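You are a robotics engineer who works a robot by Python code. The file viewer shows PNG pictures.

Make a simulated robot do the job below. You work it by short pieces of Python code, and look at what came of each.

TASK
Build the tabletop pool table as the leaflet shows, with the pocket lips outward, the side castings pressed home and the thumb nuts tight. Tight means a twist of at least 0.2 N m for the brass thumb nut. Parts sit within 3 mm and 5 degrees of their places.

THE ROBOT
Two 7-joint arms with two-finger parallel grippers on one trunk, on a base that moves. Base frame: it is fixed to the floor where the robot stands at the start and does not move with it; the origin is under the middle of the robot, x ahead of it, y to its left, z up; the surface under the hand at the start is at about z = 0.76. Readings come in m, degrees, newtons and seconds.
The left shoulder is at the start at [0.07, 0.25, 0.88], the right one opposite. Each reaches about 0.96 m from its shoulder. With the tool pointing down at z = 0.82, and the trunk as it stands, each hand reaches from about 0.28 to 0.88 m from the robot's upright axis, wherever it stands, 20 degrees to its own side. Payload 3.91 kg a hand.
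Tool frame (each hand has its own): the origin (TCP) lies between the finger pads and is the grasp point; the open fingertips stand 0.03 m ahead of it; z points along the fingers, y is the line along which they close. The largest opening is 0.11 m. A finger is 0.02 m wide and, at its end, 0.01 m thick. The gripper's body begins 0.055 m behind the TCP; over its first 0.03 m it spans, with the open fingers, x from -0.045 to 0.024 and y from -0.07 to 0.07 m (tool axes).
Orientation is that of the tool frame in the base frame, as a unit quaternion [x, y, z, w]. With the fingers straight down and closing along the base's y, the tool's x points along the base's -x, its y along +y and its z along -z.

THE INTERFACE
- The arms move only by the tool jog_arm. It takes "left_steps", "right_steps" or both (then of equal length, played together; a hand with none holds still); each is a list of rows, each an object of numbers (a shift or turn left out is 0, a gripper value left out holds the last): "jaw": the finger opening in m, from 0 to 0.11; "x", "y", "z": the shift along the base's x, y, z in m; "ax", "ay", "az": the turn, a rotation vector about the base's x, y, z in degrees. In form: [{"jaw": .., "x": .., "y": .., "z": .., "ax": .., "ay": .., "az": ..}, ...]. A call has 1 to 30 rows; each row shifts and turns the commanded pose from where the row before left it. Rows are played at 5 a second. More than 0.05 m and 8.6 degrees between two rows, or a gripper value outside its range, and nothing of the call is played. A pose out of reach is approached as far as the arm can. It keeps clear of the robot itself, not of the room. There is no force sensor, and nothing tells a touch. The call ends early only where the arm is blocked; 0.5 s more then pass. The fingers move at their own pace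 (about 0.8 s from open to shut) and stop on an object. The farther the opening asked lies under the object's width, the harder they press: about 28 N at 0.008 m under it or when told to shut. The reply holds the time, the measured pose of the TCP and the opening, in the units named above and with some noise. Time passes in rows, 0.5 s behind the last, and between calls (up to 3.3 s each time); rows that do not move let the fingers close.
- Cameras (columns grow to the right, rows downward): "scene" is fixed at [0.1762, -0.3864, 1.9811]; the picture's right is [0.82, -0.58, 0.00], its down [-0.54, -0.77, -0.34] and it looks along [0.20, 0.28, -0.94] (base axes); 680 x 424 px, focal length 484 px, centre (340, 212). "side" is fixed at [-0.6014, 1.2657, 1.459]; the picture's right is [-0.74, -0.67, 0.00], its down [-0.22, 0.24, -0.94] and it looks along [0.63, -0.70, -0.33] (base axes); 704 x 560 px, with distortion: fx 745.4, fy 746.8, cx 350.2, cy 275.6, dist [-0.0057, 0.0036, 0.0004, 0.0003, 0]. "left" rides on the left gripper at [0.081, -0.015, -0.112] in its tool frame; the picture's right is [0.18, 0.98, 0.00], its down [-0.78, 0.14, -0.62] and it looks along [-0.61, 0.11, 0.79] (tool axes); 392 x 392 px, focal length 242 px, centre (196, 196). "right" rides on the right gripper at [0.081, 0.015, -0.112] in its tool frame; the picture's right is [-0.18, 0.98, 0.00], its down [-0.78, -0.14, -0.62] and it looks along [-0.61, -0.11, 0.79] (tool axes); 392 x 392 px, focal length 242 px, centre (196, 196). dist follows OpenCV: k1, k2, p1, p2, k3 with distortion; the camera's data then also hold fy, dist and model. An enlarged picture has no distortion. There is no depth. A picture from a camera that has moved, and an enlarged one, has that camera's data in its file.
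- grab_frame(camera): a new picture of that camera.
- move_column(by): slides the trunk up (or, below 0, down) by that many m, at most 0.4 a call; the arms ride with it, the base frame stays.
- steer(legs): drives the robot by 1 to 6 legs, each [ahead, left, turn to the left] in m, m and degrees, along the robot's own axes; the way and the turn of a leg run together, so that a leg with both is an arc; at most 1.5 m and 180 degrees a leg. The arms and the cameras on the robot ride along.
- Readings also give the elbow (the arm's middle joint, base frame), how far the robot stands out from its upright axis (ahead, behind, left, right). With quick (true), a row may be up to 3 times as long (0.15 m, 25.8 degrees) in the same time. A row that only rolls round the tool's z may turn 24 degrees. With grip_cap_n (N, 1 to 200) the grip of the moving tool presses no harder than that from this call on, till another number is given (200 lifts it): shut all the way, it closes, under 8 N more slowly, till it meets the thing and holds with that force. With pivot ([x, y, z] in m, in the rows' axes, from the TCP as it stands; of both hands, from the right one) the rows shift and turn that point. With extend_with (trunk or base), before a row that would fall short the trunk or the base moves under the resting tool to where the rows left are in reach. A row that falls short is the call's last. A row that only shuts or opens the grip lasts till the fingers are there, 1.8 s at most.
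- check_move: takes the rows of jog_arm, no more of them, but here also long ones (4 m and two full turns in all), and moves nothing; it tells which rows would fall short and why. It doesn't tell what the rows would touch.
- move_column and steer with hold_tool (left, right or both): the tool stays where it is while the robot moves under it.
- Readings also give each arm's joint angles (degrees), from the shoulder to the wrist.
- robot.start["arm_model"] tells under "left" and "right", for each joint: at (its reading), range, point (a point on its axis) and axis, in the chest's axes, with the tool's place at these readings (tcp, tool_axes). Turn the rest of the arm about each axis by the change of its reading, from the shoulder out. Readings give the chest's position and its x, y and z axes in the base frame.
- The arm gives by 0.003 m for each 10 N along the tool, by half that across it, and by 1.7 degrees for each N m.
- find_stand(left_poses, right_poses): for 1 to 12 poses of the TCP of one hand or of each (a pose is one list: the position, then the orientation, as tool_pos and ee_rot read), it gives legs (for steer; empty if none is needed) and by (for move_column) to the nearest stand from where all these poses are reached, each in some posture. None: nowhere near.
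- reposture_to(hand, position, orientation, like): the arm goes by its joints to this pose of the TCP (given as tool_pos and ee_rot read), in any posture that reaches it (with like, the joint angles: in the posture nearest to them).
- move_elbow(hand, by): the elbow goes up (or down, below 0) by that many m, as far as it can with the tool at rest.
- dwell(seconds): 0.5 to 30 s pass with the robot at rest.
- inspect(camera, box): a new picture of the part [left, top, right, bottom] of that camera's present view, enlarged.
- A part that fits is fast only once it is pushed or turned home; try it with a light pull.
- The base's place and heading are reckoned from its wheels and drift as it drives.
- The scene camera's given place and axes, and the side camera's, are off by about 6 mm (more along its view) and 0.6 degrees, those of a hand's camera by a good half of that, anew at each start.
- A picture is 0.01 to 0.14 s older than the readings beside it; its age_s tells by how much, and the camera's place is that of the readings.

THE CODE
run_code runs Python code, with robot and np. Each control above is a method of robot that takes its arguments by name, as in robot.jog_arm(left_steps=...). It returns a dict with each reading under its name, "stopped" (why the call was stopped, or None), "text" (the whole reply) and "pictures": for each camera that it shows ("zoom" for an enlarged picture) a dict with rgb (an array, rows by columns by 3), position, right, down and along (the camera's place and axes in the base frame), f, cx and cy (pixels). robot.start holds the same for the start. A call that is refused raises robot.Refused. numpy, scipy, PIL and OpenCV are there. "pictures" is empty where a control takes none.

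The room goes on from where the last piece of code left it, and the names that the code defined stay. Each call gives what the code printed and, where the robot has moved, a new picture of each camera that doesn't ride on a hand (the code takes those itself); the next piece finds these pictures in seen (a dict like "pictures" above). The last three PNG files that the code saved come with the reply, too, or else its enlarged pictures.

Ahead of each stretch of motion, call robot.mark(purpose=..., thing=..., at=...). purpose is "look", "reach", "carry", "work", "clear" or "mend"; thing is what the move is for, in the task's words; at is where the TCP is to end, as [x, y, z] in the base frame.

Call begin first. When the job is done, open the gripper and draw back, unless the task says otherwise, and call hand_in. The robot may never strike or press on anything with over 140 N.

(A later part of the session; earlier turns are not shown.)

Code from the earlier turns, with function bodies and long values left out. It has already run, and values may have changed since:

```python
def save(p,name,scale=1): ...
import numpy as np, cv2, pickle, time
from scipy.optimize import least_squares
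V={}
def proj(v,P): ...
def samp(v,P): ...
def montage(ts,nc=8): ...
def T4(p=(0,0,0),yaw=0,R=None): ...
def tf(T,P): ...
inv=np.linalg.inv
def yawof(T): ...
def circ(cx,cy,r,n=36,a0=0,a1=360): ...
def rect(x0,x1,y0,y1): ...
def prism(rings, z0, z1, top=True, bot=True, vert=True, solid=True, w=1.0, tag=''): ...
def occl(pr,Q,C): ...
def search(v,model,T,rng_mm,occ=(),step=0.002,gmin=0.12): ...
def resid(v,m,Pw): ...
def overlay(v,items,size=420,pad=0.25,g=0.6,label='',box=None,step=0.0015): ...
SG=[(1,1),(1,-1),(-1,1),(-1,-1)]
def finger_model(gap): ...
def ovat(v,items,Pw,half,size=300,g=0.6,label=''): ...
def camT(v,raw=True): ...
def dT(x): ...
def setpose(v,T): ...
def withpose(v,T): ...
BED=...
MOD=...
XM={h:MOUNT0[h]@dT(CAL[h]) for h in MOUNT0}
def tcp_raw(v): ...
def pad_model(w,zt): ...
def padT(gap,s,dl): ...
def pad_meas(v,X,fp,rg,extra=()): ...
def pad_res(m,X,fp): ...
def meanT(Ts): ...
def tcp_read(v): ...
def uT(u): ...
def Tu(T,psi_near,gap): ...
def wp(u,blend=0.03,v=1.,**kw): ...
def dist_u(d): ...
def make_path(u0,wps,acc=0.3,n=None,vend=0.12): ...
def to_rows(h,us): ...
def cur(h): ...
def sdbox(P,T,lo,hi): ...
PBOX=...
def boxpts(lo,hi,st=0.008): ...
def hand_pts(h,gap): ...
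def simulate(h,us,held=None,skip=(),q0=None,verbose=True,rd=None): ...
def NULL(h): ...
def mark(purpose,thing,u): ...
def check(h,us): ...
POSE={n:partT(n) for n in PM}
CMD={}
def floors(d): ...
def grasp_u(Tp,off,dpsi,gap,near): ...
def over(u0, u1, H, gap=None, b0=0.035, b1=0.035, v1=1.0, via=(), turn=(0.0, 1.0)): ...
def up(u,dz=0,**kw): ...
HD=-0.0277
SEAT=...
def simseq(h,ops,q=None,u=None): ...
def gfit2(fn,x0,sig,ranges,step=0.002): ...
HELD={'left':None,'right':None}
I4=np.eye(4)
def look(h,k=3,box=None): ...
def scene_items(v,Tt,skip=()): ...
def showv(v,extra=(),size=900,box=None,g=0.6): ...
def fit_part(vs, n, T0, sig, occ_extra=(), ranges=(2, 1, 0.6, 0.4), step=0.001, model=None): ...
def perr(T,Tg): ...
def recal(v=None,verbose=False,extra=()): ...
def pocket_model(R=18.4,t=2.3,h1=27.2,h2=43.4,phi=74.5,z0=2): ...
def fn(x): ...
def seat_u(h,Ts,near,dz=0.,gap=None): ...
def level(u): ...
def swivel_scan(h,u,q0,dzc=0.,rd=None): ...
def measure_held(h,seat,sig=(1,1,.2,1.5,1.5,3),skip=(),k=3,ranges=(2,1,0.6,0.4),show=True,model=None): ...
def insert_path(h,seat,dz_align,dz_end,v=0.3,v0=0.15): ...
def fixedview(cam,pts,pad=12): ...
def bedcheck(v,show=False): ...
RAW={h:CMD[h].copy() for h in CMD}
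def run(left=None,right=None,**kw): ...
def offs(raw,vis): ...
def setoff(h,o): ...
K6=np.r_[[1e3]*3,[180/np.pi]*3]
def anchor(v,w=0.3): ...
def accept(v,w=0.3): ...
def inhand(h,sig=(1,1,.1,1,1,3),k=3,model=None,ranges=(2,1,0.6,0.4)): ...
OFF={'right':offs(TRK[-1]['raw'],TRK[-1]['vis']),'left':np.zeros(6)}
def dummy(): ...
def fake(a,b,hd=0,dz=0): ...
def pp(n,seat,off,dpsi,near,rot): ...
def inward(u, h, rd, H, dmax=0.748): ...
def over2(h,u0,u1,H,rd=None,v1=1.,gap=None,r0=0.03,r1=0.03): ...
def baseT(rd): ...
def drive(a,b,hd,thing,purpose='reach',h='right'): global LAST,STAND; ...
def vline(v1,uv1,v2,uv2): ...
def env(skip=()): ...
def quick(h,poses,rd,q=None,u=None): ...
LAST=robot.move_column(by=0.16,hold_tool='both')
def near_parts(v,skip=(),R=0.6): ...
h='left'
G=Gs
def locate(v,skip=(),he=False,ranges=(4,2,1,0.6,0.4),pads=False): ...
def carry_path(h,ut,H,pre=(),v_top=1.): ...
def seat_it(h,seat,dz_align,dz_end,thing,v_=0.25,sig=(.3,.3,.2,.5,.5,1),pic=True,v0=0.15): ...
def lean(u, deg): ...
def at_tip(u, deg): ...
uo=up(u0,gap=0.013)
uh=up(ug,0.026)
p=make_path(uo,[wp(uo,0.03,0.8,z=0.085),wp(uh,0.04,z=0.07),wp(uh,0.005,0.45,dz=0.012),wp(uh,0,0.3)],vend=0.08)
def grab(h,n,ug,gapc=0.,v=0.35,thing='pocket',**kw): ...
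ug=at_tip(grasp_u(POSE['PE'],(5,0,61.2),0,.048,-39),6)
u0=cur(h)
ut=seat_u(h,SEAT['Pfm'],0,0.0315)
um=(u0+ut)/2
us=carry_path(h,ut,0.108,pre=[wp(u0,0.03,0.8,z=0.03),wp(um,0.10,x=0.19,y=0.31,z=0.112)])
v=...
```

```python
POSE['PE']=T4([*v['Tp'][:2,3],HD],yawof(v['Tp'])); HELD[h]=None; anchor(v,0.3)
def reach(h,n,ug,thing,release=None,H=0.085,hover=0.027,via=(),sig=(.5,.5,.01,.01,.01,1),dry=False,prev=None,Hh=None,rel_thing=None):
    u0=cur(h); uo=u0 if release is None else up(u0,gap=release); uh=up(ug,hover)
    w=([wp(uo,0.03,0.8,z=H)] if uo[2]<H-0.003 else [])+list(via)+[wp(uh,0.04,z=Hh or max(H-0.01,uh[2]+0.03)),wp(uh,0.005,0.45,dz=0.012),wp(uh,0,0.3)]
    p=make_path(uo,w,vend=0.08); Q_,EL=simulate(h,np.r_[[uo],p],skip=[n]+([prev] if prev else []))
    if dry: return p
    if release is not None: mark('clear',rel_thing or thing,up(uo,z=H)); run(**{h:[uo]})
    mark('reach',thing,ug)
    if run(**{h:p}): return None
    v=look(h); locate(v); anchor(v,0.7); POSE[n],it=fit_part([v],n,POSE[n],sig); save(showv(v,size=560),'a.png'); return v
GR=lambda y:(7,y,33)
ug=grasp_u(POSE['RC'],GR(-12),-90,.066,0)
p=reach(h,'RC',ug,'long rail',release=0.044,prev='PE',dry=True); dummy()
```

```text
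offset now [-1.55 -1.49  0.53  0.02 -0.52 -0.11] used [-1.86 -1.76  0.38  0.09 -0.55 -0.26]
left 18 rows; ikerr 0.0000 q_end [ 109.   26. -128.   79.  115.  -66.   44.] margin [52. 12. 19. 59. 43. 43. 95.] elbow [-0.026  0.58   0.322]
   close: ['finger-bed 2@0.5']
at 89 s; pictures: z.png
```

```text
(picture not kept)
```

```python
v=reach(h,'RC',ug,'long rail',release=0.044,prev='PE',rel_thing='pocket')
if v:
    ug=grasp_u(POSE['RC'],GR(-12),-90,.066,0); grab(h,'RC',ug,gapc=0.040,thing='long rail')
    v=inhand(h,sig=(1,1,.1,.3,.3,1)); save(showv(v,v['pit'],size=900),'a.png')
```

```text
left 18 rows; ikerr 0.0000 q_end [ 109.   26. -128.   79.  115.  -66.   44.] margin [52. 12. 19. 59. 43. 43. 95.] elbow [-0.026  0.58   0.322]
   close: ['finger-bed 2@0.5']
t=89.5 left read-cmd mm [ 1.2 -0.6  0.2] deg [0.22 0.05 0.61] gap 44.4 q [114.7, -11.7, -119.6, 75.9, 118.6, -63.8, 76.8] elbow [-0.017  0.327  0.365] chest z 1.040
t=93.3 left read-cmd mm [ 0.4 -0.9  0.3] deg [ 0.3  -0.05  0.68] gap 65.5 q [106.8, 27.3, -122.6, 79.4, 110.8, -69.7, 46.2] elbow [-0.026  0.59   0.304] chest z 1.039
l43 vision-cmd mm [0.96 1.08 0.05] deg [ 0.11 -0.15  0.42] sd [0.09 0.04 0.09 0.05 0.07 0.03] {'RC': (293, 287, 0.08), 'KB': (228, 227, 0.09)}
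 offset now [-0.9  -0.68  0.43 -0.08 -0.13 -0.17] used [-1.19 -1.    0.42 -0.03 -0.26 -0.2 ]
 fit RC shift [-0.02 -0.15 -0.    0.    0.   -0.02] sd [0.02 0.04 0.01 0.01 0.01 0.02] [(576, 563, 0.09)]
t=95.0 left read-cmd mm [-0.9  0.2  1.1] deg [0.21 0.27 0.42] gap 49.1 q [104.6, 27.1, -123.1, 79.5, 108.8, -67.7, 47.2] elbow [-0.023  0.594  0.292] chest z 1.039
l44 vision-cmd mm [-0.67  0.82  0.61] deg [0.24 0.11 0.22] sd [0.14 0.14 0.26 0.09 0.11 0.08] {'KB': (233, 233, 0.06)}
 fit RC shift [ 0.71 -0.04 -0.03 -0.61  0.4   0.4 ] sd [0.07 0.04 0.07 0.12 0.25 0.03] [(438, 418, 0.08)]
 offset now [-1.86 -0.18  1.03  0.08 -0.04  0.04] used [-1.59 -0.51  0.78  0.04 -0.13 -0.05]
 in hand mm [11.22 -7.15 33.67] tilt [0.83 0.51]
at 95 s; pictures: scene, side, a.png
```

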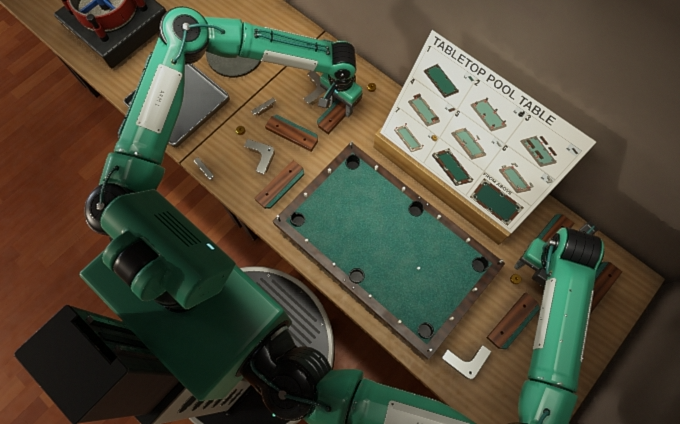

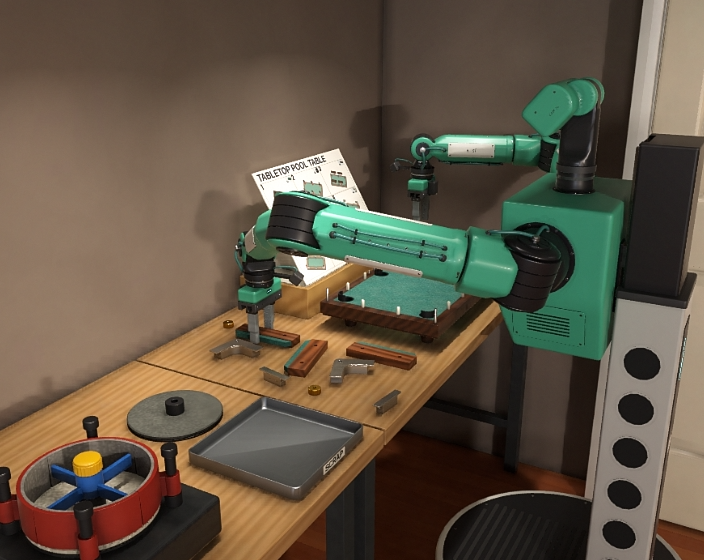

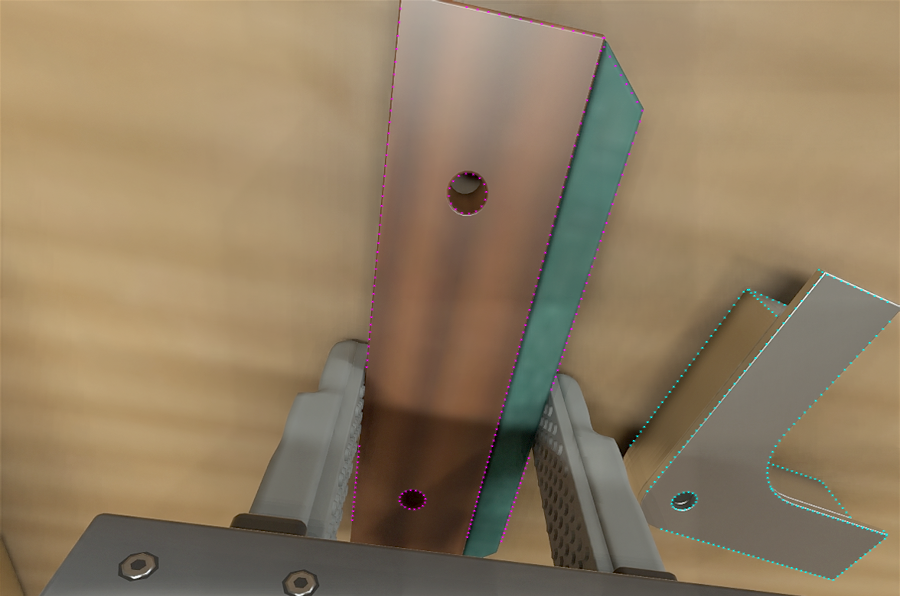

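```python
def rail_model(L=75.75,a0=-18,a1=20,a2=32,h=18,c0=5,c1=17,Lc=65.5,r=4.1):
    return [prism([rect(a0,a1,-L,L),circ(0,45,r,20)[::-1],circ(0,-45,r,20)[::-1]],0,h),
            prism([[[a1,-L+.75],[a2,-Lc],[a2,Lc],[a1,L-.75]]],c0,c1,bot=False,w=0.5)]+[prism([circ(0,y,r,40)],h-.01,h,bot=False,vert=False,solid=False,w=1.6) for y in(45,-45)]
v43=V['l43']; T43=[i[2] for i in v43['its'] if i[0]=='RC'][0]
oc=[(finger_model(v43['gap']),v43['Tt'])]
vs_=[(v43,'RC',oc),(V['r11'],'RA',[(finger_model(V['r11']['gap']),V['r11']['Tt'])]),(V['r29'],'RD',[(finger_model(V['r29']['gap']),V['r29']['Tt'])]),(V['l37'],'RC',[(finger_model(V['l37']['gap']),V['l37']['Tt']),(BED,I4)]),(V['r16'],'RE',[(finger_model(V['r16']['gap']),V['r16']['Tt'])])]
T0s=[T43,POSE['RA'],POSE['RD'],T43,POSE['RE']]
def fn(x):
    mo=rail_model(*x[:9]); return [(w,mo,T0@T4([x[9+3*i],x[10+3*i],0],x[11+3*i]),oc) for i,((w,n,oc),T0) in enumerate(zip(vs_,T0s))]
x,cov,info=gfit2(fn,np.r_[75.85,-17.9,19.95,32,18,5,16.7,65.8,4.05,np.zeros(15)],np.r_[.3,.3,.3,.5,.3,1,.5,1,.2,np.tile([.0005,.0005,.3],5)],(1,0.6,0.4),0.001)
print(x[:9],x[9:].reshape(5,3)*[1e3,1e3,1],info); RDIM=x[:9].copy(); MOD['R']=rail_model(*RDIM)
def holes(T): return tf(T,[[0,.045,0],[0,-.045,0]])*1000
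for sg in [(1,1,.1,.01,.01,1),(1,1,.5,.3,.3,1),(1,1,2,2,2,1)]:
    Tp,it=fit_part([v],'RC',v['Tt']@inv(uT(ug))@T43,sg); print(holes(inv(v['Tt'])@Tp).round(2).tolist(),np.degrees((inv(v['Tt'])@Tp)[:2,2]))
dummy()
```

```text
[ 75.6999 -17.8346  19.9178  31.8396  18.009    5.      16.4709  66.2832   4.0816] [[ 0.003  -0.0663 -0.0008]
 [-0.0196  0.0045 -0.0532]
 [-0.0301 -0.0722 -0.05  ]
 [-0.0534 -0.0039 -0.0109]
 [ 0.0192 -0.045  -0.0163]] [(624, 609, 0.07), (715, 712, 0.04), (740, 736, 0.07), (550, 544, 0.05), (341, 341, 0.06)]
 fit RC shift [-0.15 -0.55 -0.01 -0.    0.    0.32] sd [0.02 0.03 0.06 0.01 0.01 0.03] [(491, 477, 0.07)]
[[56.6, -7.4, 33.01], [-33.39, -6.86, 33.01]] [0.0016 0.0003]
 fit RC shift [-0.16 -0.59 -0.07 -0.18  0.05  0.3 ] sd [0.07 0.04 0.08 0.09 0.24 0.03] [(489, 475, 0.06)]
[[56.56, -7.4, 33.21], [-33.43, -6.89, 32.93]] [0.1806 0.0491]
 fit RC shift [-0.12 -0.74 -0.42 -0.67  0.3   0.15] sd [0.11 0.05 0.1  0.11 0.41 0.03] [(488, 477, 0.06)]
[[56.41, -7.24, 33.95], [-33.59, -6.96, 32.9]] [0.6674 0.2952]
at 95 s; pictures: z.png
```

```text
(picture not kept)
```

```python
Tp,it=fit_part([v],'RC',v['Tt']@inv(uT(ug))@T43,(1,1,.5,.3,.3,1)); HELD[h]=('RC',inv(v['Tt'])@Tp)
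u0=cur(h); ut=seat_u(h,SEAT['Rfl'],90,0.022); print(ut)
us=carry_path(h,ut,0.085,pre=[wp(u0,0.03,0.8,z=0.06),wp((u0+ut)/2,0.08,x=0.15,y=0.28,z=0.088)])
Q_,EL=simulate(h,us,held=HELD[h]); check(h,us); dummy()
```

```text
fit RC shift [-0.16 -0.59 -0.07 -0.18  0.05  0.3 ] sd [0.07 0.04 0.08 0.09 0.24 0.03] [(489, 475, 0.06)]
[ 0.125   0.114   0.055  89.6779 -0.1803  0.0502  0.04  ]
left 18 rows; ikerr 0.0000 q_end [ 121.    1. -126.   86.  128.  -62.  155.] margin [47. 24. 21. 50. 35. 40. 17.] elbow [-0.026  0.413  0.405]
   close: ['held-table 3@0.0', 'held-dowel110 4@17.5', 'held-dowel111 4@17.5', 'finger-table 7@0.0']
check: every row is in reach
at 95 s; pictures: scene, side, z.png
```

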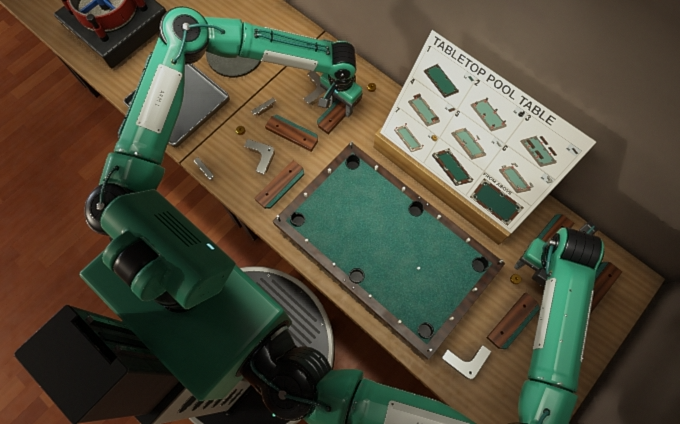

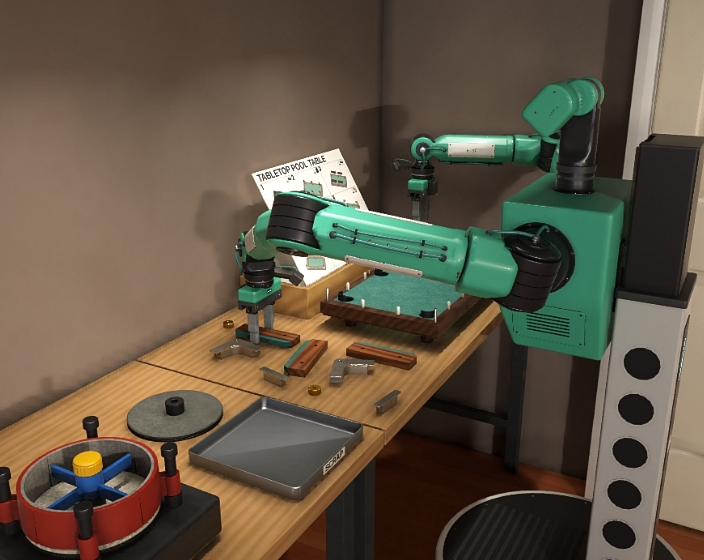

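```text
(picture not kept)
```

```python
def holeerr(T,seat): print(' holes vs dowels',(holes(T)-holes(seat)).round(2).tolist())
mark('carry','long rail',up(ut,-0.022))
if not run(left=us):
    v=measure_held(h,SEAT['Rfl'],sig=(.7,.7,.5,.4,.4,1),show=False); holeerr(v['Tp'],SEAT['Rfl']); print(offs(RAW[h],v['Tt'])*K6, OFF[h]*K6)
    save(showv(v,v['pit'],size=1000),'a.png')
```

```text
t=99.0 left read-cmd mm [-0.4 -2.3  0.6] deg [ 0.04 -0.24  0.48] gap 49.1 q [121.7, 0.2, -126.5, 86.4, 129.6, -61.6, 154.8] elbow [-0.033  0.413  0.409] chest z 1.040
l45 vision-cmd mm [-0.38 -2.48 -0.57] deg [-0.06 -0.27  0.45] sd [0.52 0.29 0.95 0.2  0.22 0.15] {'bed': (16, 15, 0.19), 'PB': (8, 8, 0.24)}
 fit RC shift [ 0.08 -0.16 -0.12 -0.04 -0.17  0.04] sd [0.08 0.04 0.08 0.09 0.3  0.03] [(493, 481, 0.07)]
 part vs seat mm [-0.73 -2.49 21.32] deg [-0.23  0.63 -0.02]
 holes vs dowels [[-0.75, -2.49, 21.5], [-0.71, -2.49, 21.13]]
[-1.9718 -2.9937  0.2143 -0.1427  0.4831 -0.1147] [-1.5939 -0.5115  0.7827  0.0365 -0.1255 -0.052 ]
at 99 s; pictures: scene, side, a.png
```

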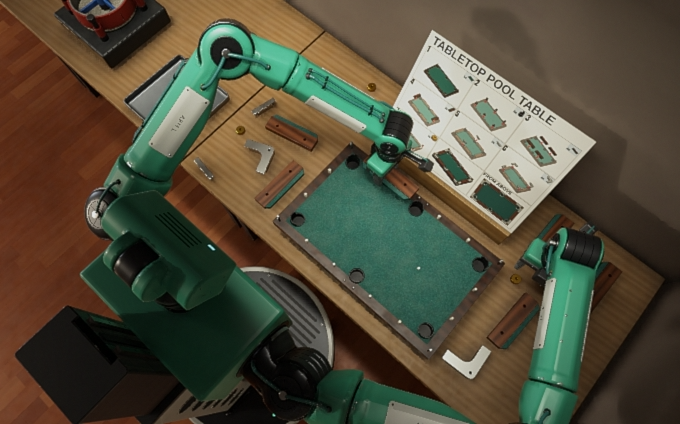

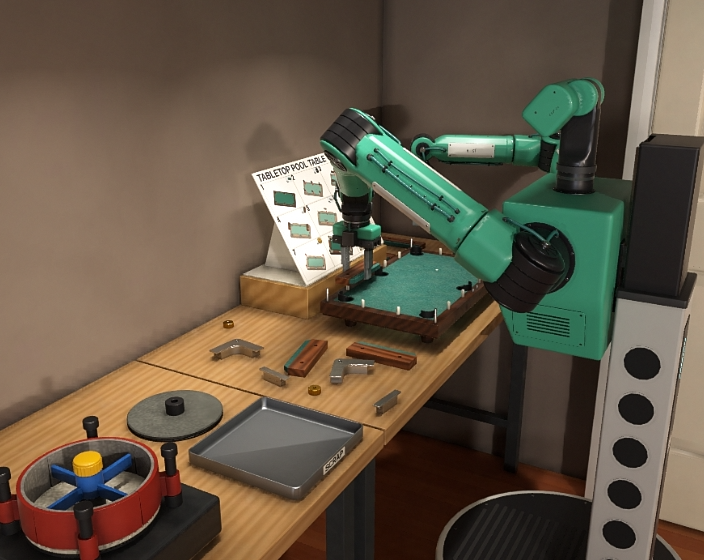

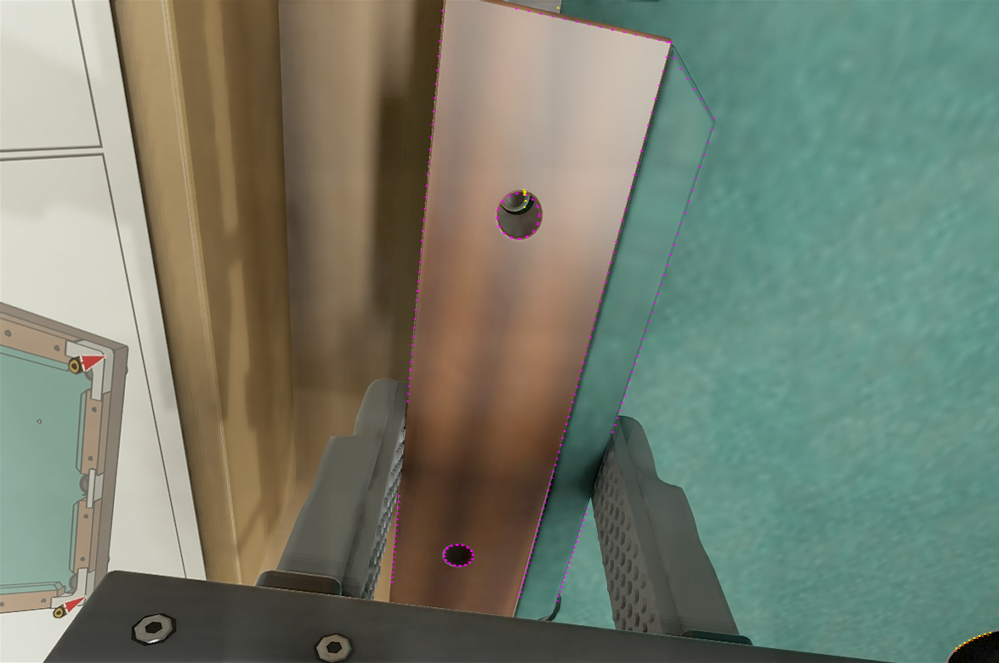

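```python
def fixed_fit(n,T0,sig,cams=('scene','side'),Tt=None,ranges=(3,1.5,0.8,0.5),pad=14,gap=None,model=None):
    pts=tf(T0,np.concatenate([boxpts(lo,hi,0.05) for lo,hi in PBOX[n[0]]])); vs=[fixedview(c,pts,pad) for c in cams]
    oc=[] if Tt is None else [(finger_model(gap),Tt)]
    T,it=fit_part(vs,n,T0,sig,occ_extra=oc,ranges=ranges,model=model); return T,it,vs
Tf,it,vs=fixed_fit('RC',v['Tp'],(2,2,1,.4,.4,1),Tt=v['Tt'],gap=v['gap']); holeerr(Tf,SEAT['Rfl'])
for w,i in zip(vs,it): 
    T_,_=fit_part([w],'RC',Tf,(2,2,.1,.1,.1,1),occ_extra=[(finger_model(v['gap']),v['Tt'])]); holeerr(T_,SEAT['Rfl'])
Tt2=Tf@inv(inv(v['Tt'])@v['Tp']); w=withpose(v,Tt2@XM[h])
tip=[prism([circ(132,57.25,2.3,24)],17.4,17.5,bot=False,vert=False,solid=False),prism([circ(132,57.25,3.5,24)],15.7,15.8,bot=False,vert=False,solid=False)]
rim=[prism([circ(0,45,4.05,24)],0,.01,bot=False,vert=False,solid=False)]
save(montage([overlay(w_,[i,(BED,I4,[(MOD['R'],Tf)]+i[2][:1])],size=500,pad=0.3) for w_,i in zip(vs,it)]+[ovat(w,[(tip,I4,()),(rim,Tf,())],tf(Tf,[0,.045,.008]),0.009,420,g=0.5)],3),'a.png')
```

```text
fit RC shift [-0.88 -0.9   0.82 -0.21  0.51 -0.26] sd [0.08 0.07 0.09 0.09 0.15 0.06] [(377, 372, 0.1), (386, 380, 0.16)]
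 holes vs dowels [[-0.06, -1.58, 22.14], [0.38, -1.58, 22.1]]
 fit RC shift [0.13 0.02 0.   0.01 0.01 0.14] sd [0.13 0.07 0.1  0.1  0.1  0.15] [(377, 372, 0.1)]
 holes vs dowels [[-0.08, -1.6, 22.15], [0.14, -1.6, 22.1]]
 fit RC shift [-0.13 -0.13 -0.   -0.01  0.02  0.13] sd [0.18 0.38 0.1  0.08 0.09 0.12] [(383, 376, 0.15)]
 holes vs dowels [[0.16, -1.46, 22.12], [0.4, -1.46, 22.11]]
at 99 s; pictures: a.png
```

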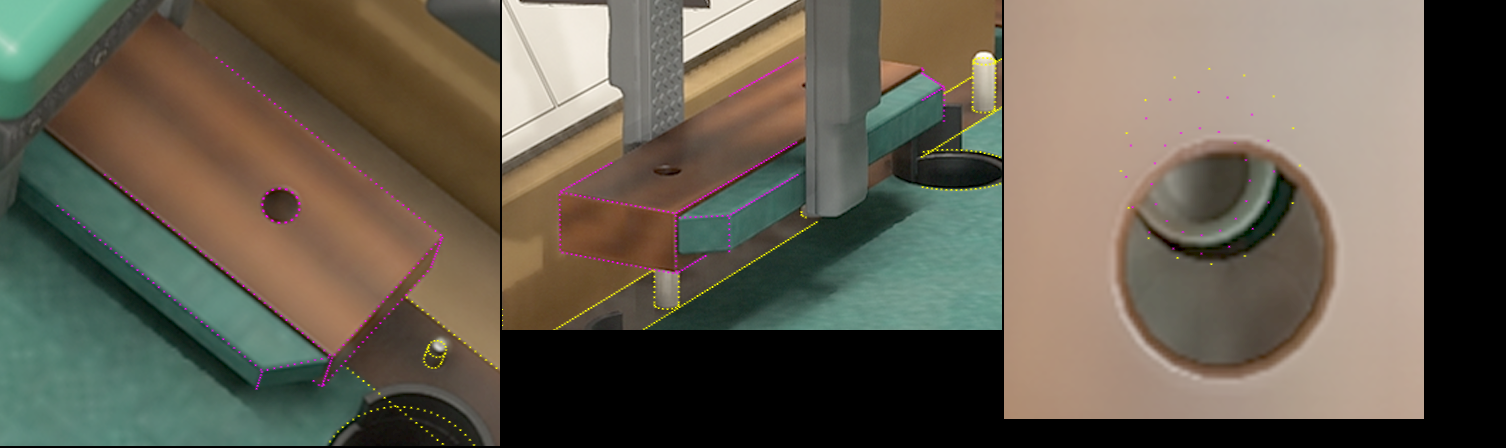

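```python
HELD[h]=('RC',inv(v['Tt'])@v['Tp'])
def anchorT(h,Tt,w=1.):
    o=offs(RAW[h],Tt); setoff(h,OFF[h]+w*(o-OFF[h])); print(' offset now',(o*K6).round(2))
def mfix(h,seat,cams=('scene','side'),sig=(1.5,1.5,1,.3,.3,.6),w=1.,show=True,T0=None,ranges=(3,1.5,0.8,0.5)):
    n=HELD[h][0]; Tt=G@CMD[h]; gap=LAST[h+'_finger_gap']
    Tf,it,vs=fixed_fit(n,Tt@HELD[h][1] if T0 is None else T0,sig,cams,Tt=Tt,gap=gap,ranges=ranges); print(' part vs seat',perr(Tf,seat))
    if n[0]=='R': holeerr(Tf,seat)
    if w: anchorT(h,Tf@inv(HELD[h][1]),w)
    if show: save(montage([overlay(w_,[i],size=420,pad=0.3) for w_,i in zip(vs,it)],3),'a.png')
    return Tf
anchorT(h,Tf@inv(HELD[h][1]))
def nudge(h,seat,dz,thing,rows=2,purpose='carry'):
    u0=cur(h); u1=seat_u(h,seat,u0[3],dz); us=np.array([u0+(u1-u0)*(i+1)/rows for i in range(rows)]); mark(purpose,thing,seat_u(h,seat,u0[3],0)); return run(**{h:us})
nudge(h,SEAT['Rfl'],0.0188,'long rail'); Tf=mfix(h,SEAT['Rfl'])
```

```text
offset now [-1.33 -2.18  1.    0.07 -0.03 -0.37]
t=99.7 left read-cmd mm [-1.1 -0.1 -0.3] deg [-0.01  0.24  0.27] gap 49.1 q [121.7, 0.1, -126.9, 86.6, 129.1, -61.3, 155.1] elbow [-0.033  0.413  0.409] chest z 1.040
 fit RC shift [-0.24 -0.56 -0.22 -0.32  0.2  -0.06] sd [0.07 0.07 0.09 0.09 0.14 0.06] [(376, 370, 0.12), (385, 377, 0.15)]
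 part vs seat mm [ 0.24  0.56 18.58] deg [ 0.32 -0.2  -0.06]
 holes vs dowels [[0.19, 0.56, 18.33], [0.28, 0.56, 18.84]]
 offset now [-1.2  -1.8   0.82  0.39 -0.23 -0.43]
at 100 s; pictures: scene, side, a.png
```

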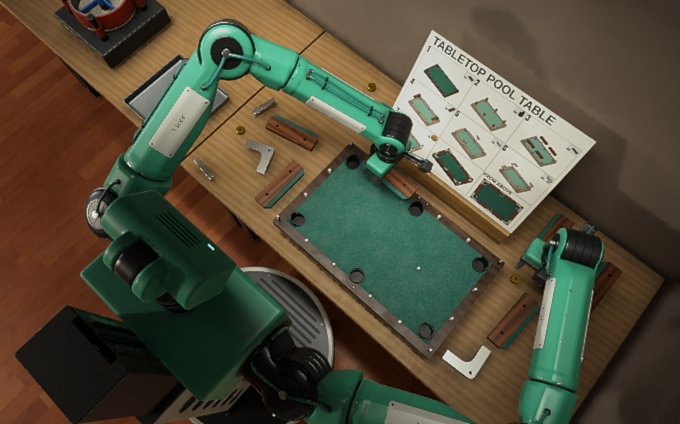

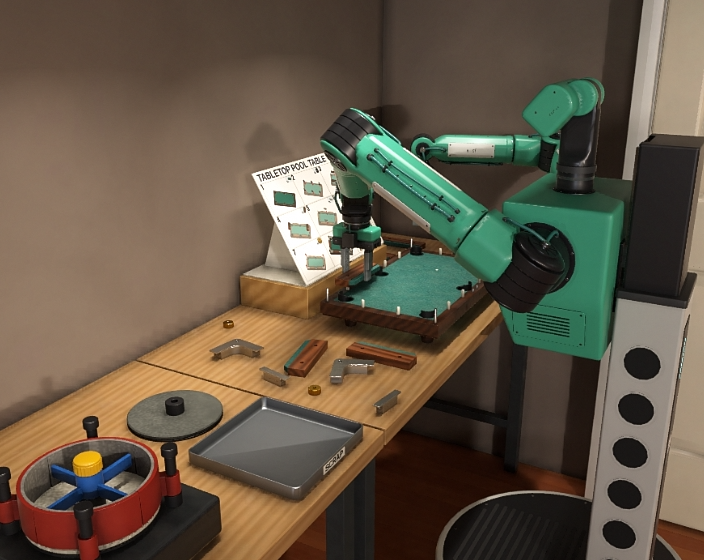

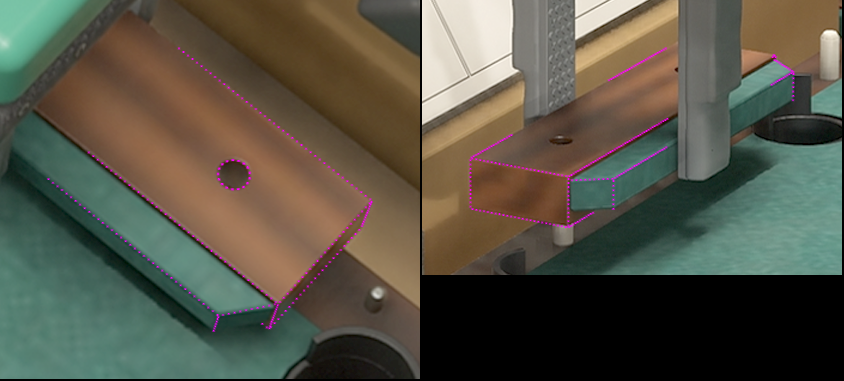

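```python
def lower(h,seat,dz,thing,step=0.004,purpose='carry'):
    u0=cur(h); u1=seat_u(h,seat,u0[3],dz); n=max(2,int(np.ceil((u0[2]-u1[2])/step))); us=[]
    for i in range(n):
        u=u1.copy(); u[2]=u0[2]+(u1[2]-u0[2])*(i+1)/n; us.append(u)
    mark(purpose,thing,seat_u(h,seat,u0[3],0)); return run(**{h:np.array(us)})
lower(h,SEAT['Rfl'],0.009,'long rail',step=0.003); Tf=mfix(h,SEAT['Rfl'],w=0,ranges=(6,3,1.5,.8,.5),sig=(1.5,1.5,4,1,1,.6))
if Tf[2,3]<0.0115:
    lower(h,SEAT['Rfl'],-0.0015,'long rail'); Tf=mfix(h,SEAT['Rfl'],w=0,T0=SEAT['Rfl'])
```

```text
t=100.8 left read-cmd mm [-1.1 -0.8  0.8] deg [-0.08 -0.5   0.28] gap 49.1 q [120.8, 0.4, -127.1, 87.0, 128.5, -60.1, 155.3] elbow [-0.026  0.411  0.405] chest z 1.040
 fit RC shift [ 0.06 -0.02  0.97  0.29  0.17 -0.11] sd [0.08 0.07 0.1  0.09 0.16 0.06] [(382, 373, 0.11), (385, 378, 0.17)]
 part vs seat mm [-0.06  0.02  9.97] deg [-0.29 -0.17 -0.11]
 holes vs dowels [[-0.15, 0.02, 10.19], [0.03, 0.02, 9.75]]
t=101.6 left read-cmd mm [-0.7 -0.   1.8] deg [-0.08 -0.5   0.28] gap 49.1 q [120.0, 0.1, -127.5, 87.0, 127.8, -59.3, 155.6] elbow [-0.024  0.41   0.402] chest z 1.040
 fit RC shift [ 0.01  0.27  1.01  0.44  0.34 -0.31] sd [0.07 0.07 0.09 0.08 0.15 0.06] [(379, 363, 0.11), (373, 366, 0.17)]
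 part vs seat mm [-0.01 -0.27  1.01] deg [-0.44 -0.34 -0.31]
 holes vs dowels [[-0.25, -0.27, 1.35], [0.24, -0.28, 0.67]]
at 102 s; pictures: scene, side, a.png
```

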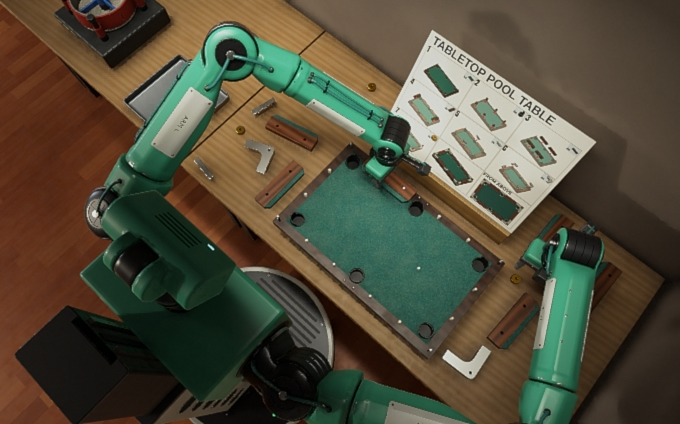

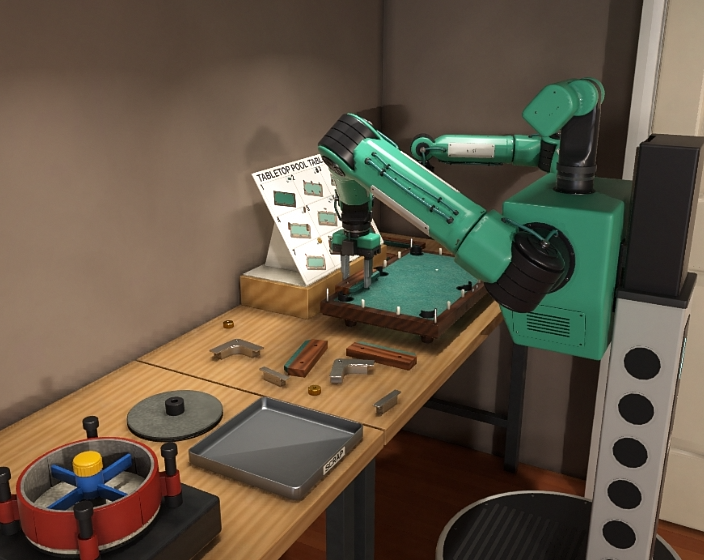

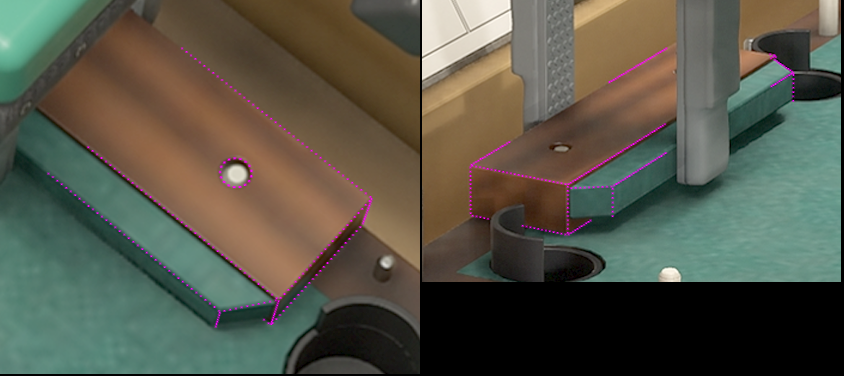

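```python
lower(h,SEAT['Rfl'],-0.004,'long rail',purpose='work'); Tf=mfix(h,SEAT['Rfl'],w=0,T0=SEAT['Rfl'])
```

```text
t=102.2 left read-cmd mm [-0.7 -0.   4.2] deg [-0.08 -0.5   0.28] gap 49.1 q [119.8, 0.1, -127.5, 86.8, 127.8, -59.4, 155.6] elbow [-0.023  0.409  0.399] chest z 1.040
 fit RC shift [-0.21  0.05 -0.35  0.21  0.03 -0.19] sd [0.08 0.08 0.08 0.07 0.15 0.06] [(341, 326, 0.13), (331, 324, 0.11)]
 part vs seat mm [ 0.21 -0.05 -0.35] deg [-0.21 -0.03 -0.19]
 holes vs dowels [[0.06, -0.05, -0.18], [0.36, -0.05, -0.52]]
at 102 s; pictures: scene, side, a.png
```

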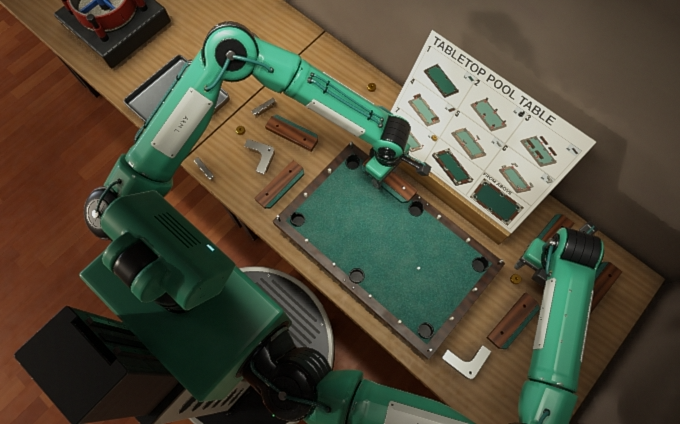

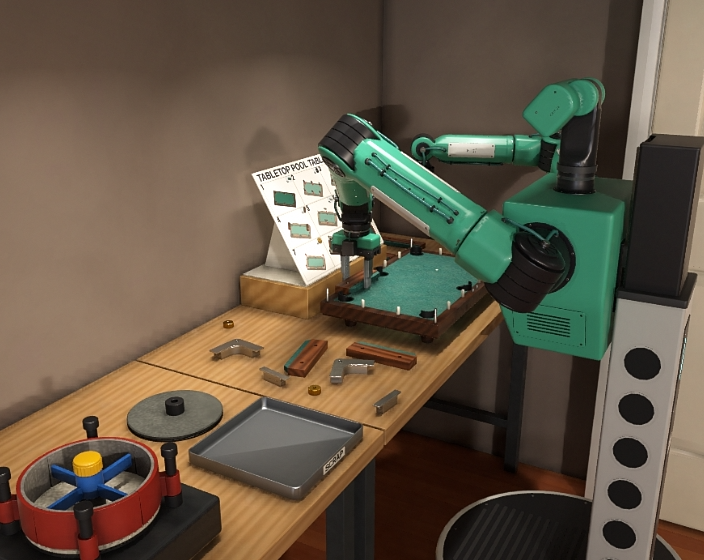

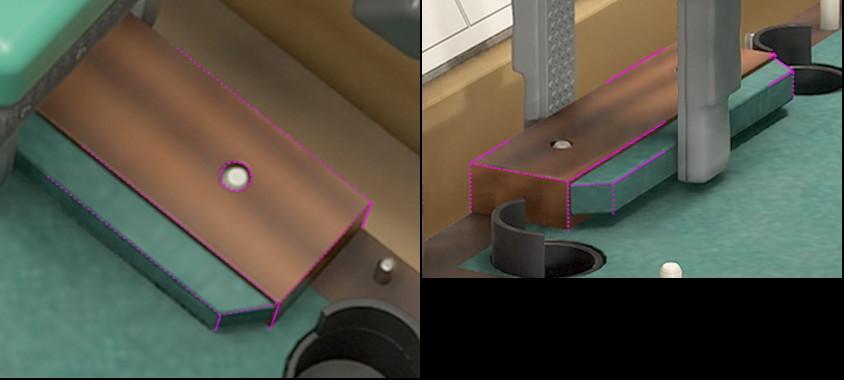

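```python
libA=r'''
FRES=0.0003; FA,FB=0.127,0.225
def hp(im):
    g=np.log(np.clip(im[...,1]*0.6+im[...,0]*0.2+im[...,2]*0.2,0,None)+6).astype(np.float32); return cv2.GaussianBlur(g,(0,0),1.3)-cv2.GaussianBlur(g,(0,0),7)
_fa=np.arange(-FA,FA,FRES); _fb=np.arange(-FB,FB,FRES); _FX,_FY=np.meshgrid(_fa,_fb,indexing='ij'); FGRID=np.stack([_FX,_FY,0*_FX],-1)
def felt_img(v,occ,shrink=7):
    im=samp(v,FGRID); Pc=FGRID[::5,::5].reshape(-1,3)+[0,0,2e-4]; uv=proj(v,Pc); H,W=v['rgb'].shape[:2]
    ok=((Pc-v['pos'])@v['R'][:,2]>0.03)&(uv[:,0]>3)&(uv[:,0]<W-3)&(uv[:,1]>3)&(uv[:,1]<H-3)
    for mo,T in occ:
        Ti=inv(T); Q=tf(Ti,Pc); C=tf(Ti,v['pos'])
        for pr in mo: ok[ok]&=~occl(pr,Q[ok],C)
    if v.get('mask') is not None: ok[ok]&=v['mask'][uv[ok,1].astype(int),uv[ok,0].astype(int)]
    for c in [(s*.105,t*.205) for s,t in SG]+[(.114,0),(-.114,0)]: ok&=np.linalg.norm(Pc[:,:2]-c,axis=1)>0.021
    ok&=np.linalg.norm(Pc[:,:2]-[0,-.1],axis=1)>0.005
    m=cv2.resize(ok.reshape(FGRID[::5,::5].shape[:2]).astype(np.uint8),None,fx=5,fy=5,interpolation=cv2.INTER_NEAREST)[:FGRID.shape[0],:FGRID.shape[1]]
    m=cv2.erode(m,np.ones((2*shrink+1,)*2,np.uint8))
    return hp(im),m>0
def felt_meas(v,occ,half=24,srch=12,stride=30,thr=0.35):
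    I,m=felt_img(v,occ); out=[]; m&=FMASK; ii=cv2.integral(m.astype(np.uint8))
    for i in range(half+srch,I.shape[0]-half-srch,stride):
        for j in range(half+srch,I.shape[1]-half-srch,stride):
            if ii[i+half,j+half]-ii[i-half,j+half]-ii[i+half,j-half]+ii[i-half,j-half]<4*half*half: continue
            c=cv2.matchTemplate(FREF[i-half-srch:i+half+srch,j-half-srch:j+half+srch],I[i-half:i+half,j-half:j+half],cv2.TM_CCOEFF_NORMED)
            a,b=np.unravel_index(c.argmax(),c.shape)
            if c[a,b]<thr or min(a,b)<1 or max(a,b)>=2*srch: continue
            da=a-srch+0.5*(c[a-1,b]-c[a+1,b])/(c[a-1,b]-2*c[a,b]+c[a+1,b]); db=b-srch+0.5*(c[a,b-1]-c[a,b+1])/(c[a,b-1]-2*c[a,b]+c[a,b+1])
            p=FGRID[i,j]-[FRES/2,FRES/2,0]; out.append(np.r_[proj(v,p),p+[da*FRES,db*FRES,0],c[a,b]])
    return np.array(out).reshape(-1,6)
def locate(v,skip=(),ranges=(4,2,1,0.6,0.4),felt=True,T0=None):
    h=v['cam']; Tk=G@tcp_read(v); T0=Tk.copy() if T0 is None else T0; T0[:3,3]+=BIAS[h]; setpose(v,T0@XM[h]); its=scene_items(v,T0,skip)
    sig=np.array([.002]*3+[.003]*3); x=np.zeros(6); fm=np.zeros((0,6)); step=0.002
    for k,rg in enumerate(ranges):
        vv=withpose(v,T0@dT(x)@XM[h])
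        if k==2: its=scene_items(vv,T0@dT(x),skip)
        if felt and k in(0,2): fm=felt_meas(vv,its[0][3]+[(BED[3:],I4)],srch=14 if k==0 else 6)
        ms=[search(vv,mo,T,rg,oc,step) for n,mo,T,oc in its]; ok=[(T,m,np.maximum(0.6,max(0.2*rg,0.12)*m['ppm'])) for (n,mo,T,oc),m in zip(its,ms) if m is not None and len(m['ids'])]
        def fres(w): return (proj(w,fm[:,2:5])-fm[:,:2])*((fm[:,2:5]-w['pos'])@w['R'][:,2])[:,None]/w['f']*1000
        def f(y):
            w=withpose(v,T0@dT(y*sig)@XM[h]); r=[y]
            for T,m,s in ok:
                e=resid(w,m,tf(T,m['P']))/s; r.append(0.5*m['w']*np.sign(e)*np.sqrt(np.log1p(e*e)))
            if len(fm):
                e=fres(w).ravel()/max(0.15,0.2*rg); r.append(0.8*np.sign(e)*np.sqrt(np.log1p(e*e)))
            return np.concatenate(r)
        o=least_squares(f,x/sig,max_nfev=25); x=o.x*sig
    sd=np.sqrt(np.diag(inv(o.jac.T@o.jac)))*sig; Tt=T0@dT(x); setpose(v,Tt@XM[h]); v['Tt']=Tt; v['its']=its; v['sdp']=sd
    info={n:(len(m['ids']),round(float(np.median(np.abs(resid(v,m,tf(T,m['P']))/m['ppm']))),2)) for (n,mo,T,oc),m in zip(its,ms) if m is not None and len(m['ids'])>9}
    if len(fm): info['felt']=(len(fm),round(float(np.median(np.abs(fres(v)))),2),round(float(np.median(fm[:,5])),2))
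    d=Tu(Tt,v['cu'][3],0)-Tu(G@v['cmd'],v['cu'][3],0)
    print(v['key'],'vis-cmd',(d[:3]*1000).round(2),d[3:6].round(2),'sd',(sd[:3]*1e3).round(2),info)
    return Tt
BIAS={'left':np.zeros(3),'right':np.zeros(3)}
'''
open('libA.py','w').write(libA); exec(libA)
num=0; den=0
for k,wt in (('s0',1),('s1',1),('r0',1.5),('r1',1.5),('l1',1)):
    w=V[k]; oc=[(BED[3:],I4)]+([(finger_model(w['gap']),camT(w,False)@inv(XM[w['cam']]))] if k[0] in 'lr' else [])
    I_,m=felt_img(w,oc); num=num+I_*m*wt; den=den+m*wt
FREF=(num/np.maximum(den,1e-6)).astype(np.float32); FMASK=den>0; print(FMASK.mean())
for k in('l41','l45'):
    w=V[k]; Told=w['Tt']; sv=HELD['left']; svp=dict(POSE)
    if k=='l41': HELD['left']=('PE',inv(Told)@w['Tp'])
    locate(w); print(perr(w['Tt'],Told)); HELD['left']=sv
holeerr(V['l45']['Tt']@HELD['left'][1],SEAT['Rfl'])
save(np.clip(128+FREF[::-1,::-1]*3000,0,255)[200:600,300:900],'a.png')
```

```text
0.7948538046654454
l41 vis-cmd [-0.58 -1.76 -1.04] [-0.1   0.15 -0.47] sd [0.06 0.04 0.04] {'bed': (421, 0.14), 'felt': (194, 0.03, 0.94)}
mm [ 0.7  -0.03 -0.28] deg [ 0.    0.42 -0.01]
l45 vis-cmd [ 0.18 -1.2  -0.42] [ 0.01 -0.23  0.39] sd [0.07 0.07 0.16] {'bed': (19, 0.29), 'felt': (150, 0.02, 0.98)}
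mm [0.56 1.28 0.15] deg [ 0.04 -0.07  0.07]
 holes vs dowels [[-0.08, -1.17, 21.62], [-0.16, -1.17, 21.31]]
at 102 s; pictures: a.png
```

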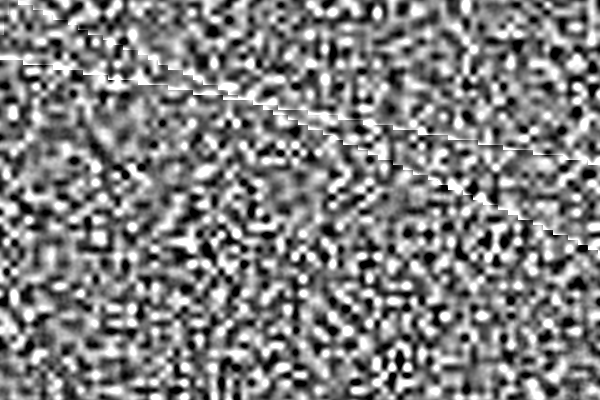

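```python
POSE['RC']=T4([.132,.10225,-0.0002],180); HELD[h]=None
def letgo(h,gap,unload,thing):
    u0=cur(h); uo=up(u0,unload,gap=gap); mark('clear',thing,up(uo,z=0.085)); return run(**{h:[uo]})
letgo(h,0.062,0.003,'long rail')
ug=grasp_u(POSE['RB'],GR(-12),-90,.066,-78)
v=reach(h,'RB',ug,'long rail',prev='RC')
if v:
    ug=grasp_u(POSE['RB'],GR(-12),-90,.066,-78); grab(h,'RB',ug,gapc=0.040,thing='long rail')
    v=inhand(h,sig=(1,1,.1,.2,.2,1)); save(showv(v,v['pit'],size=560),'a.png')
    u0=cur(h); ut=seat_u(h,SEAT['Rnl'],-90,0.022); us=carry_path(h,ut,0.085); Q_,EL=simulate(h,us,held=HELD[h])
```

```text
t=103.0 left read-cmd mm [-1.8 -0.1 -0.2] deg [-0.08 -0.41  0.35] gap 62.3 q [119.8, 0.1, -127.4, 86.9, 127.7, -59.4, 155.6] elbow [-0.023  0.409  0.399] chest z 1.041
left 29 rows; ikerr 0.0000 q_end [ 109.   46. -119.  111.   97.  -71.  -17.] margin [47. 23. 19. 33. 35. 37. 17.] elbow [-0.099  0.698  0.298]
   close: ['finger-bed 2@0.0']
t=109.1 left read-cmd mm [1.2 0.9 1.6] deg [ 0.1   0.4  -0.26] gap 65.4 q [109.3, 46.3, -118.7, 112.0, 96.7, -72.0, -15.7] elbow [-0.102  0.701  0.294] chest z 1.038
l46 vis-cmd [0.55 2.25 0.83] [ 0.29  0.63 -0.16] sd [0.05 0.04 0.07] {'RA': (157, 0.12), 'RB': (338, 0.07), 'KA': (122, 0.12), 'KB': (114, 0.11)}
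 offset now [-0.65  0.45  1.65  0.2  -0.01 -0.14] used [-0.82 -0.22  1.4   0.26 -0.08 -0.23]
 fit RB shift [ 0.02 -0.06 -0.   -0.   -0.   -0.03] sd [0.02 0.02 0.01 0.01 0.01 0.02] [(657, 642, 0.05)]
t=111.0 left read-cmd mm [-0.5  0.1 -0.9] deg [ 0.19 -0.24 -0.09] gap 49.2 q [107.0, 45.6, -120.3, 111.4, 94.9, -68.8, -15.4] elbow [-0.093  0.7    0.284] chest z 1.039
l47 vis-cmd [ 0.62  1.02 -0.61] [ 0.21 -0.07 -0.02] sd [0.05 0.1  0.07] {'RA': (90, 0.18), 'KA': (89, 0.07), 'KB': (59, 0.04)}
 fit RB shift [ 0.78 -0.13  0.02 -0.15 -0.05  0.04] sd [0.05 0.04 0.06 0.08 0.17 0.02] [(490, 485, 0.03)]
 offset now [-0.2   0.8   0.79  0.18 -0.1  -0.02] used [-0.45  0.39  1.04  0.21 -0.09 -0.1 ]
 in hand mm [11.08 -7.   32.36] tilt [ 0.08 -0.05]
left 17 rows; ikerr 0.0000 q_end [ 117.    2. -104.  120.  108.  -67.   22.] margin [ 51.  25.  27.  21.  52.  36. 150.] elbow [-0.017  0.416  0.386]
   close: ['held-table 3@0.0', 'held-dowel-111 4@16.5', 'held-dowel-110 4@16.5', 'finger-table 6@0.0']
at 111 s; pictures: scene, side, a.png
```

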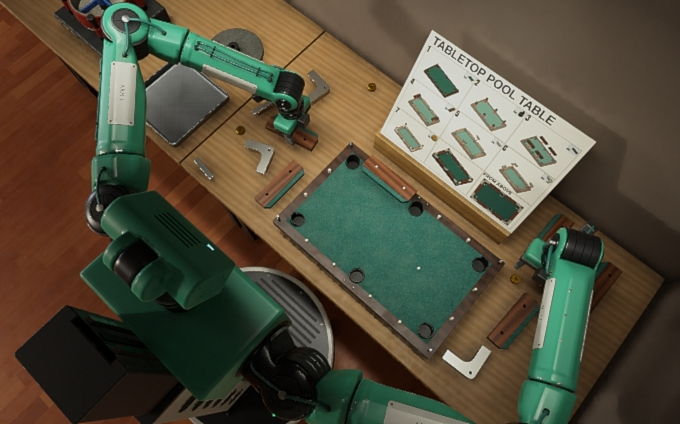

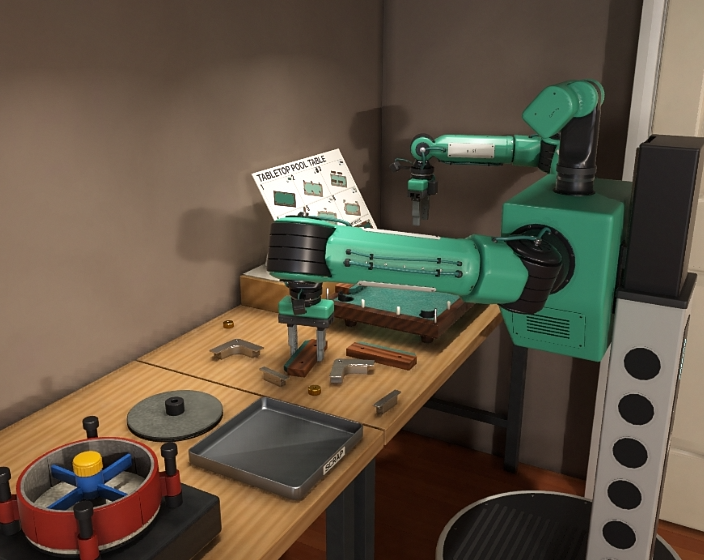

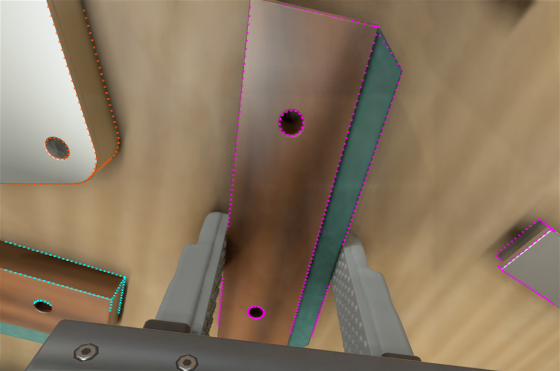

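```python
setoff(h,np.r_[np.array([-0.1,-1.0,1.2])/1000,OFF[h][3:]])
ut=seat_u(h,SEAT['Rnl'],-90,0.0215); us=carry_path(h,ut,0.085)
mark('carry','long rail',up(ut,-0.0215))
def mrail(h,seat,show=True,w=1.):
    v=measure_held(h,seat,sig=(.5,.5,.3,.25,.25,.6),show=False); holeerr(v['Tp'],seat); accept(v,w)
    if show:
        y=0.045 if (inv(v['Tt'])@v['Tp'])[0,1]>0 else -0.045; c=tf(seat,[0,y,0])[:2]*1000
        tip=[prism([circ(*c,2.3,24)],17.4,17.5,bot=False,vert=False,solid=False),prism([circ(*c,3.5,24)],15.7,15.8,bot=False,vert=False,solid=False)]
        save(montage([showv(v,v['pit'],size=520),ovat(v,[(tip,I4,())],tf(v['Tp'],[0,y,.008]),0.008,345,g=0.5)],2),'a.png')
    return v
if not run(left=us):
    v=mrail(h,SEAT['Rnl']); Tf=mfix(h,SEAT['Rnl'],w=0,show=False)
```

```text
t=114.9 left read-cmd mm [ 0.3 -2.  -1.4] deg [-0.14 -0.06  0.1 ] gap 49.2 q [116.6, 1.4, -103.4, 120.4, 108.1, -66.6, 22.2] elbow [-0.017  0.415  0.384] chest z 1.039
l48 vis-cmd [ 0.49 -1.12 -2.09] [-0.09 -0.12  0.18] sd [0.07 0.08 0.17] {'felt': (141, 0.03, 0.96)}
 fit RB shift [ 0.02 -0.03  0.02 -0.01 -0.13  0.01] sd [0.06 0.04 0.08 0.09 0.21 0.03] [(493, 469, 0.05)]
 part vs seat mm [ 0.43 -1.21 19.43] deg [-0.12  0.05 -0.08]
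 holes vs dowels [[0.49, -1.21, 19.33], [0.36, -1.21, 19.53]]
 offset now [ 0.39 -2.12 -0.89  0.07  0.04 -0.19] used [ 0.39 -2.12 -0.89  0.07  0.04 -0.19]
 fit RB shift [-0.21  0.12  1.26  0.43  0.21  0.06] sd [0.05 0.06 0.05 0.05 0.13 0.04] [(286, 284, 0.14), (491, 490, 0.06)]
 part vs seat mm [ 0.22 -1.08 20.69] deg [ 0.3   0.26 -0.02]
 holes vs dowels [[0.23, -1.09, 20.92], [0.2, -1.08, 20.45]]
at 115 s; pictures: scene, side, a.png
```

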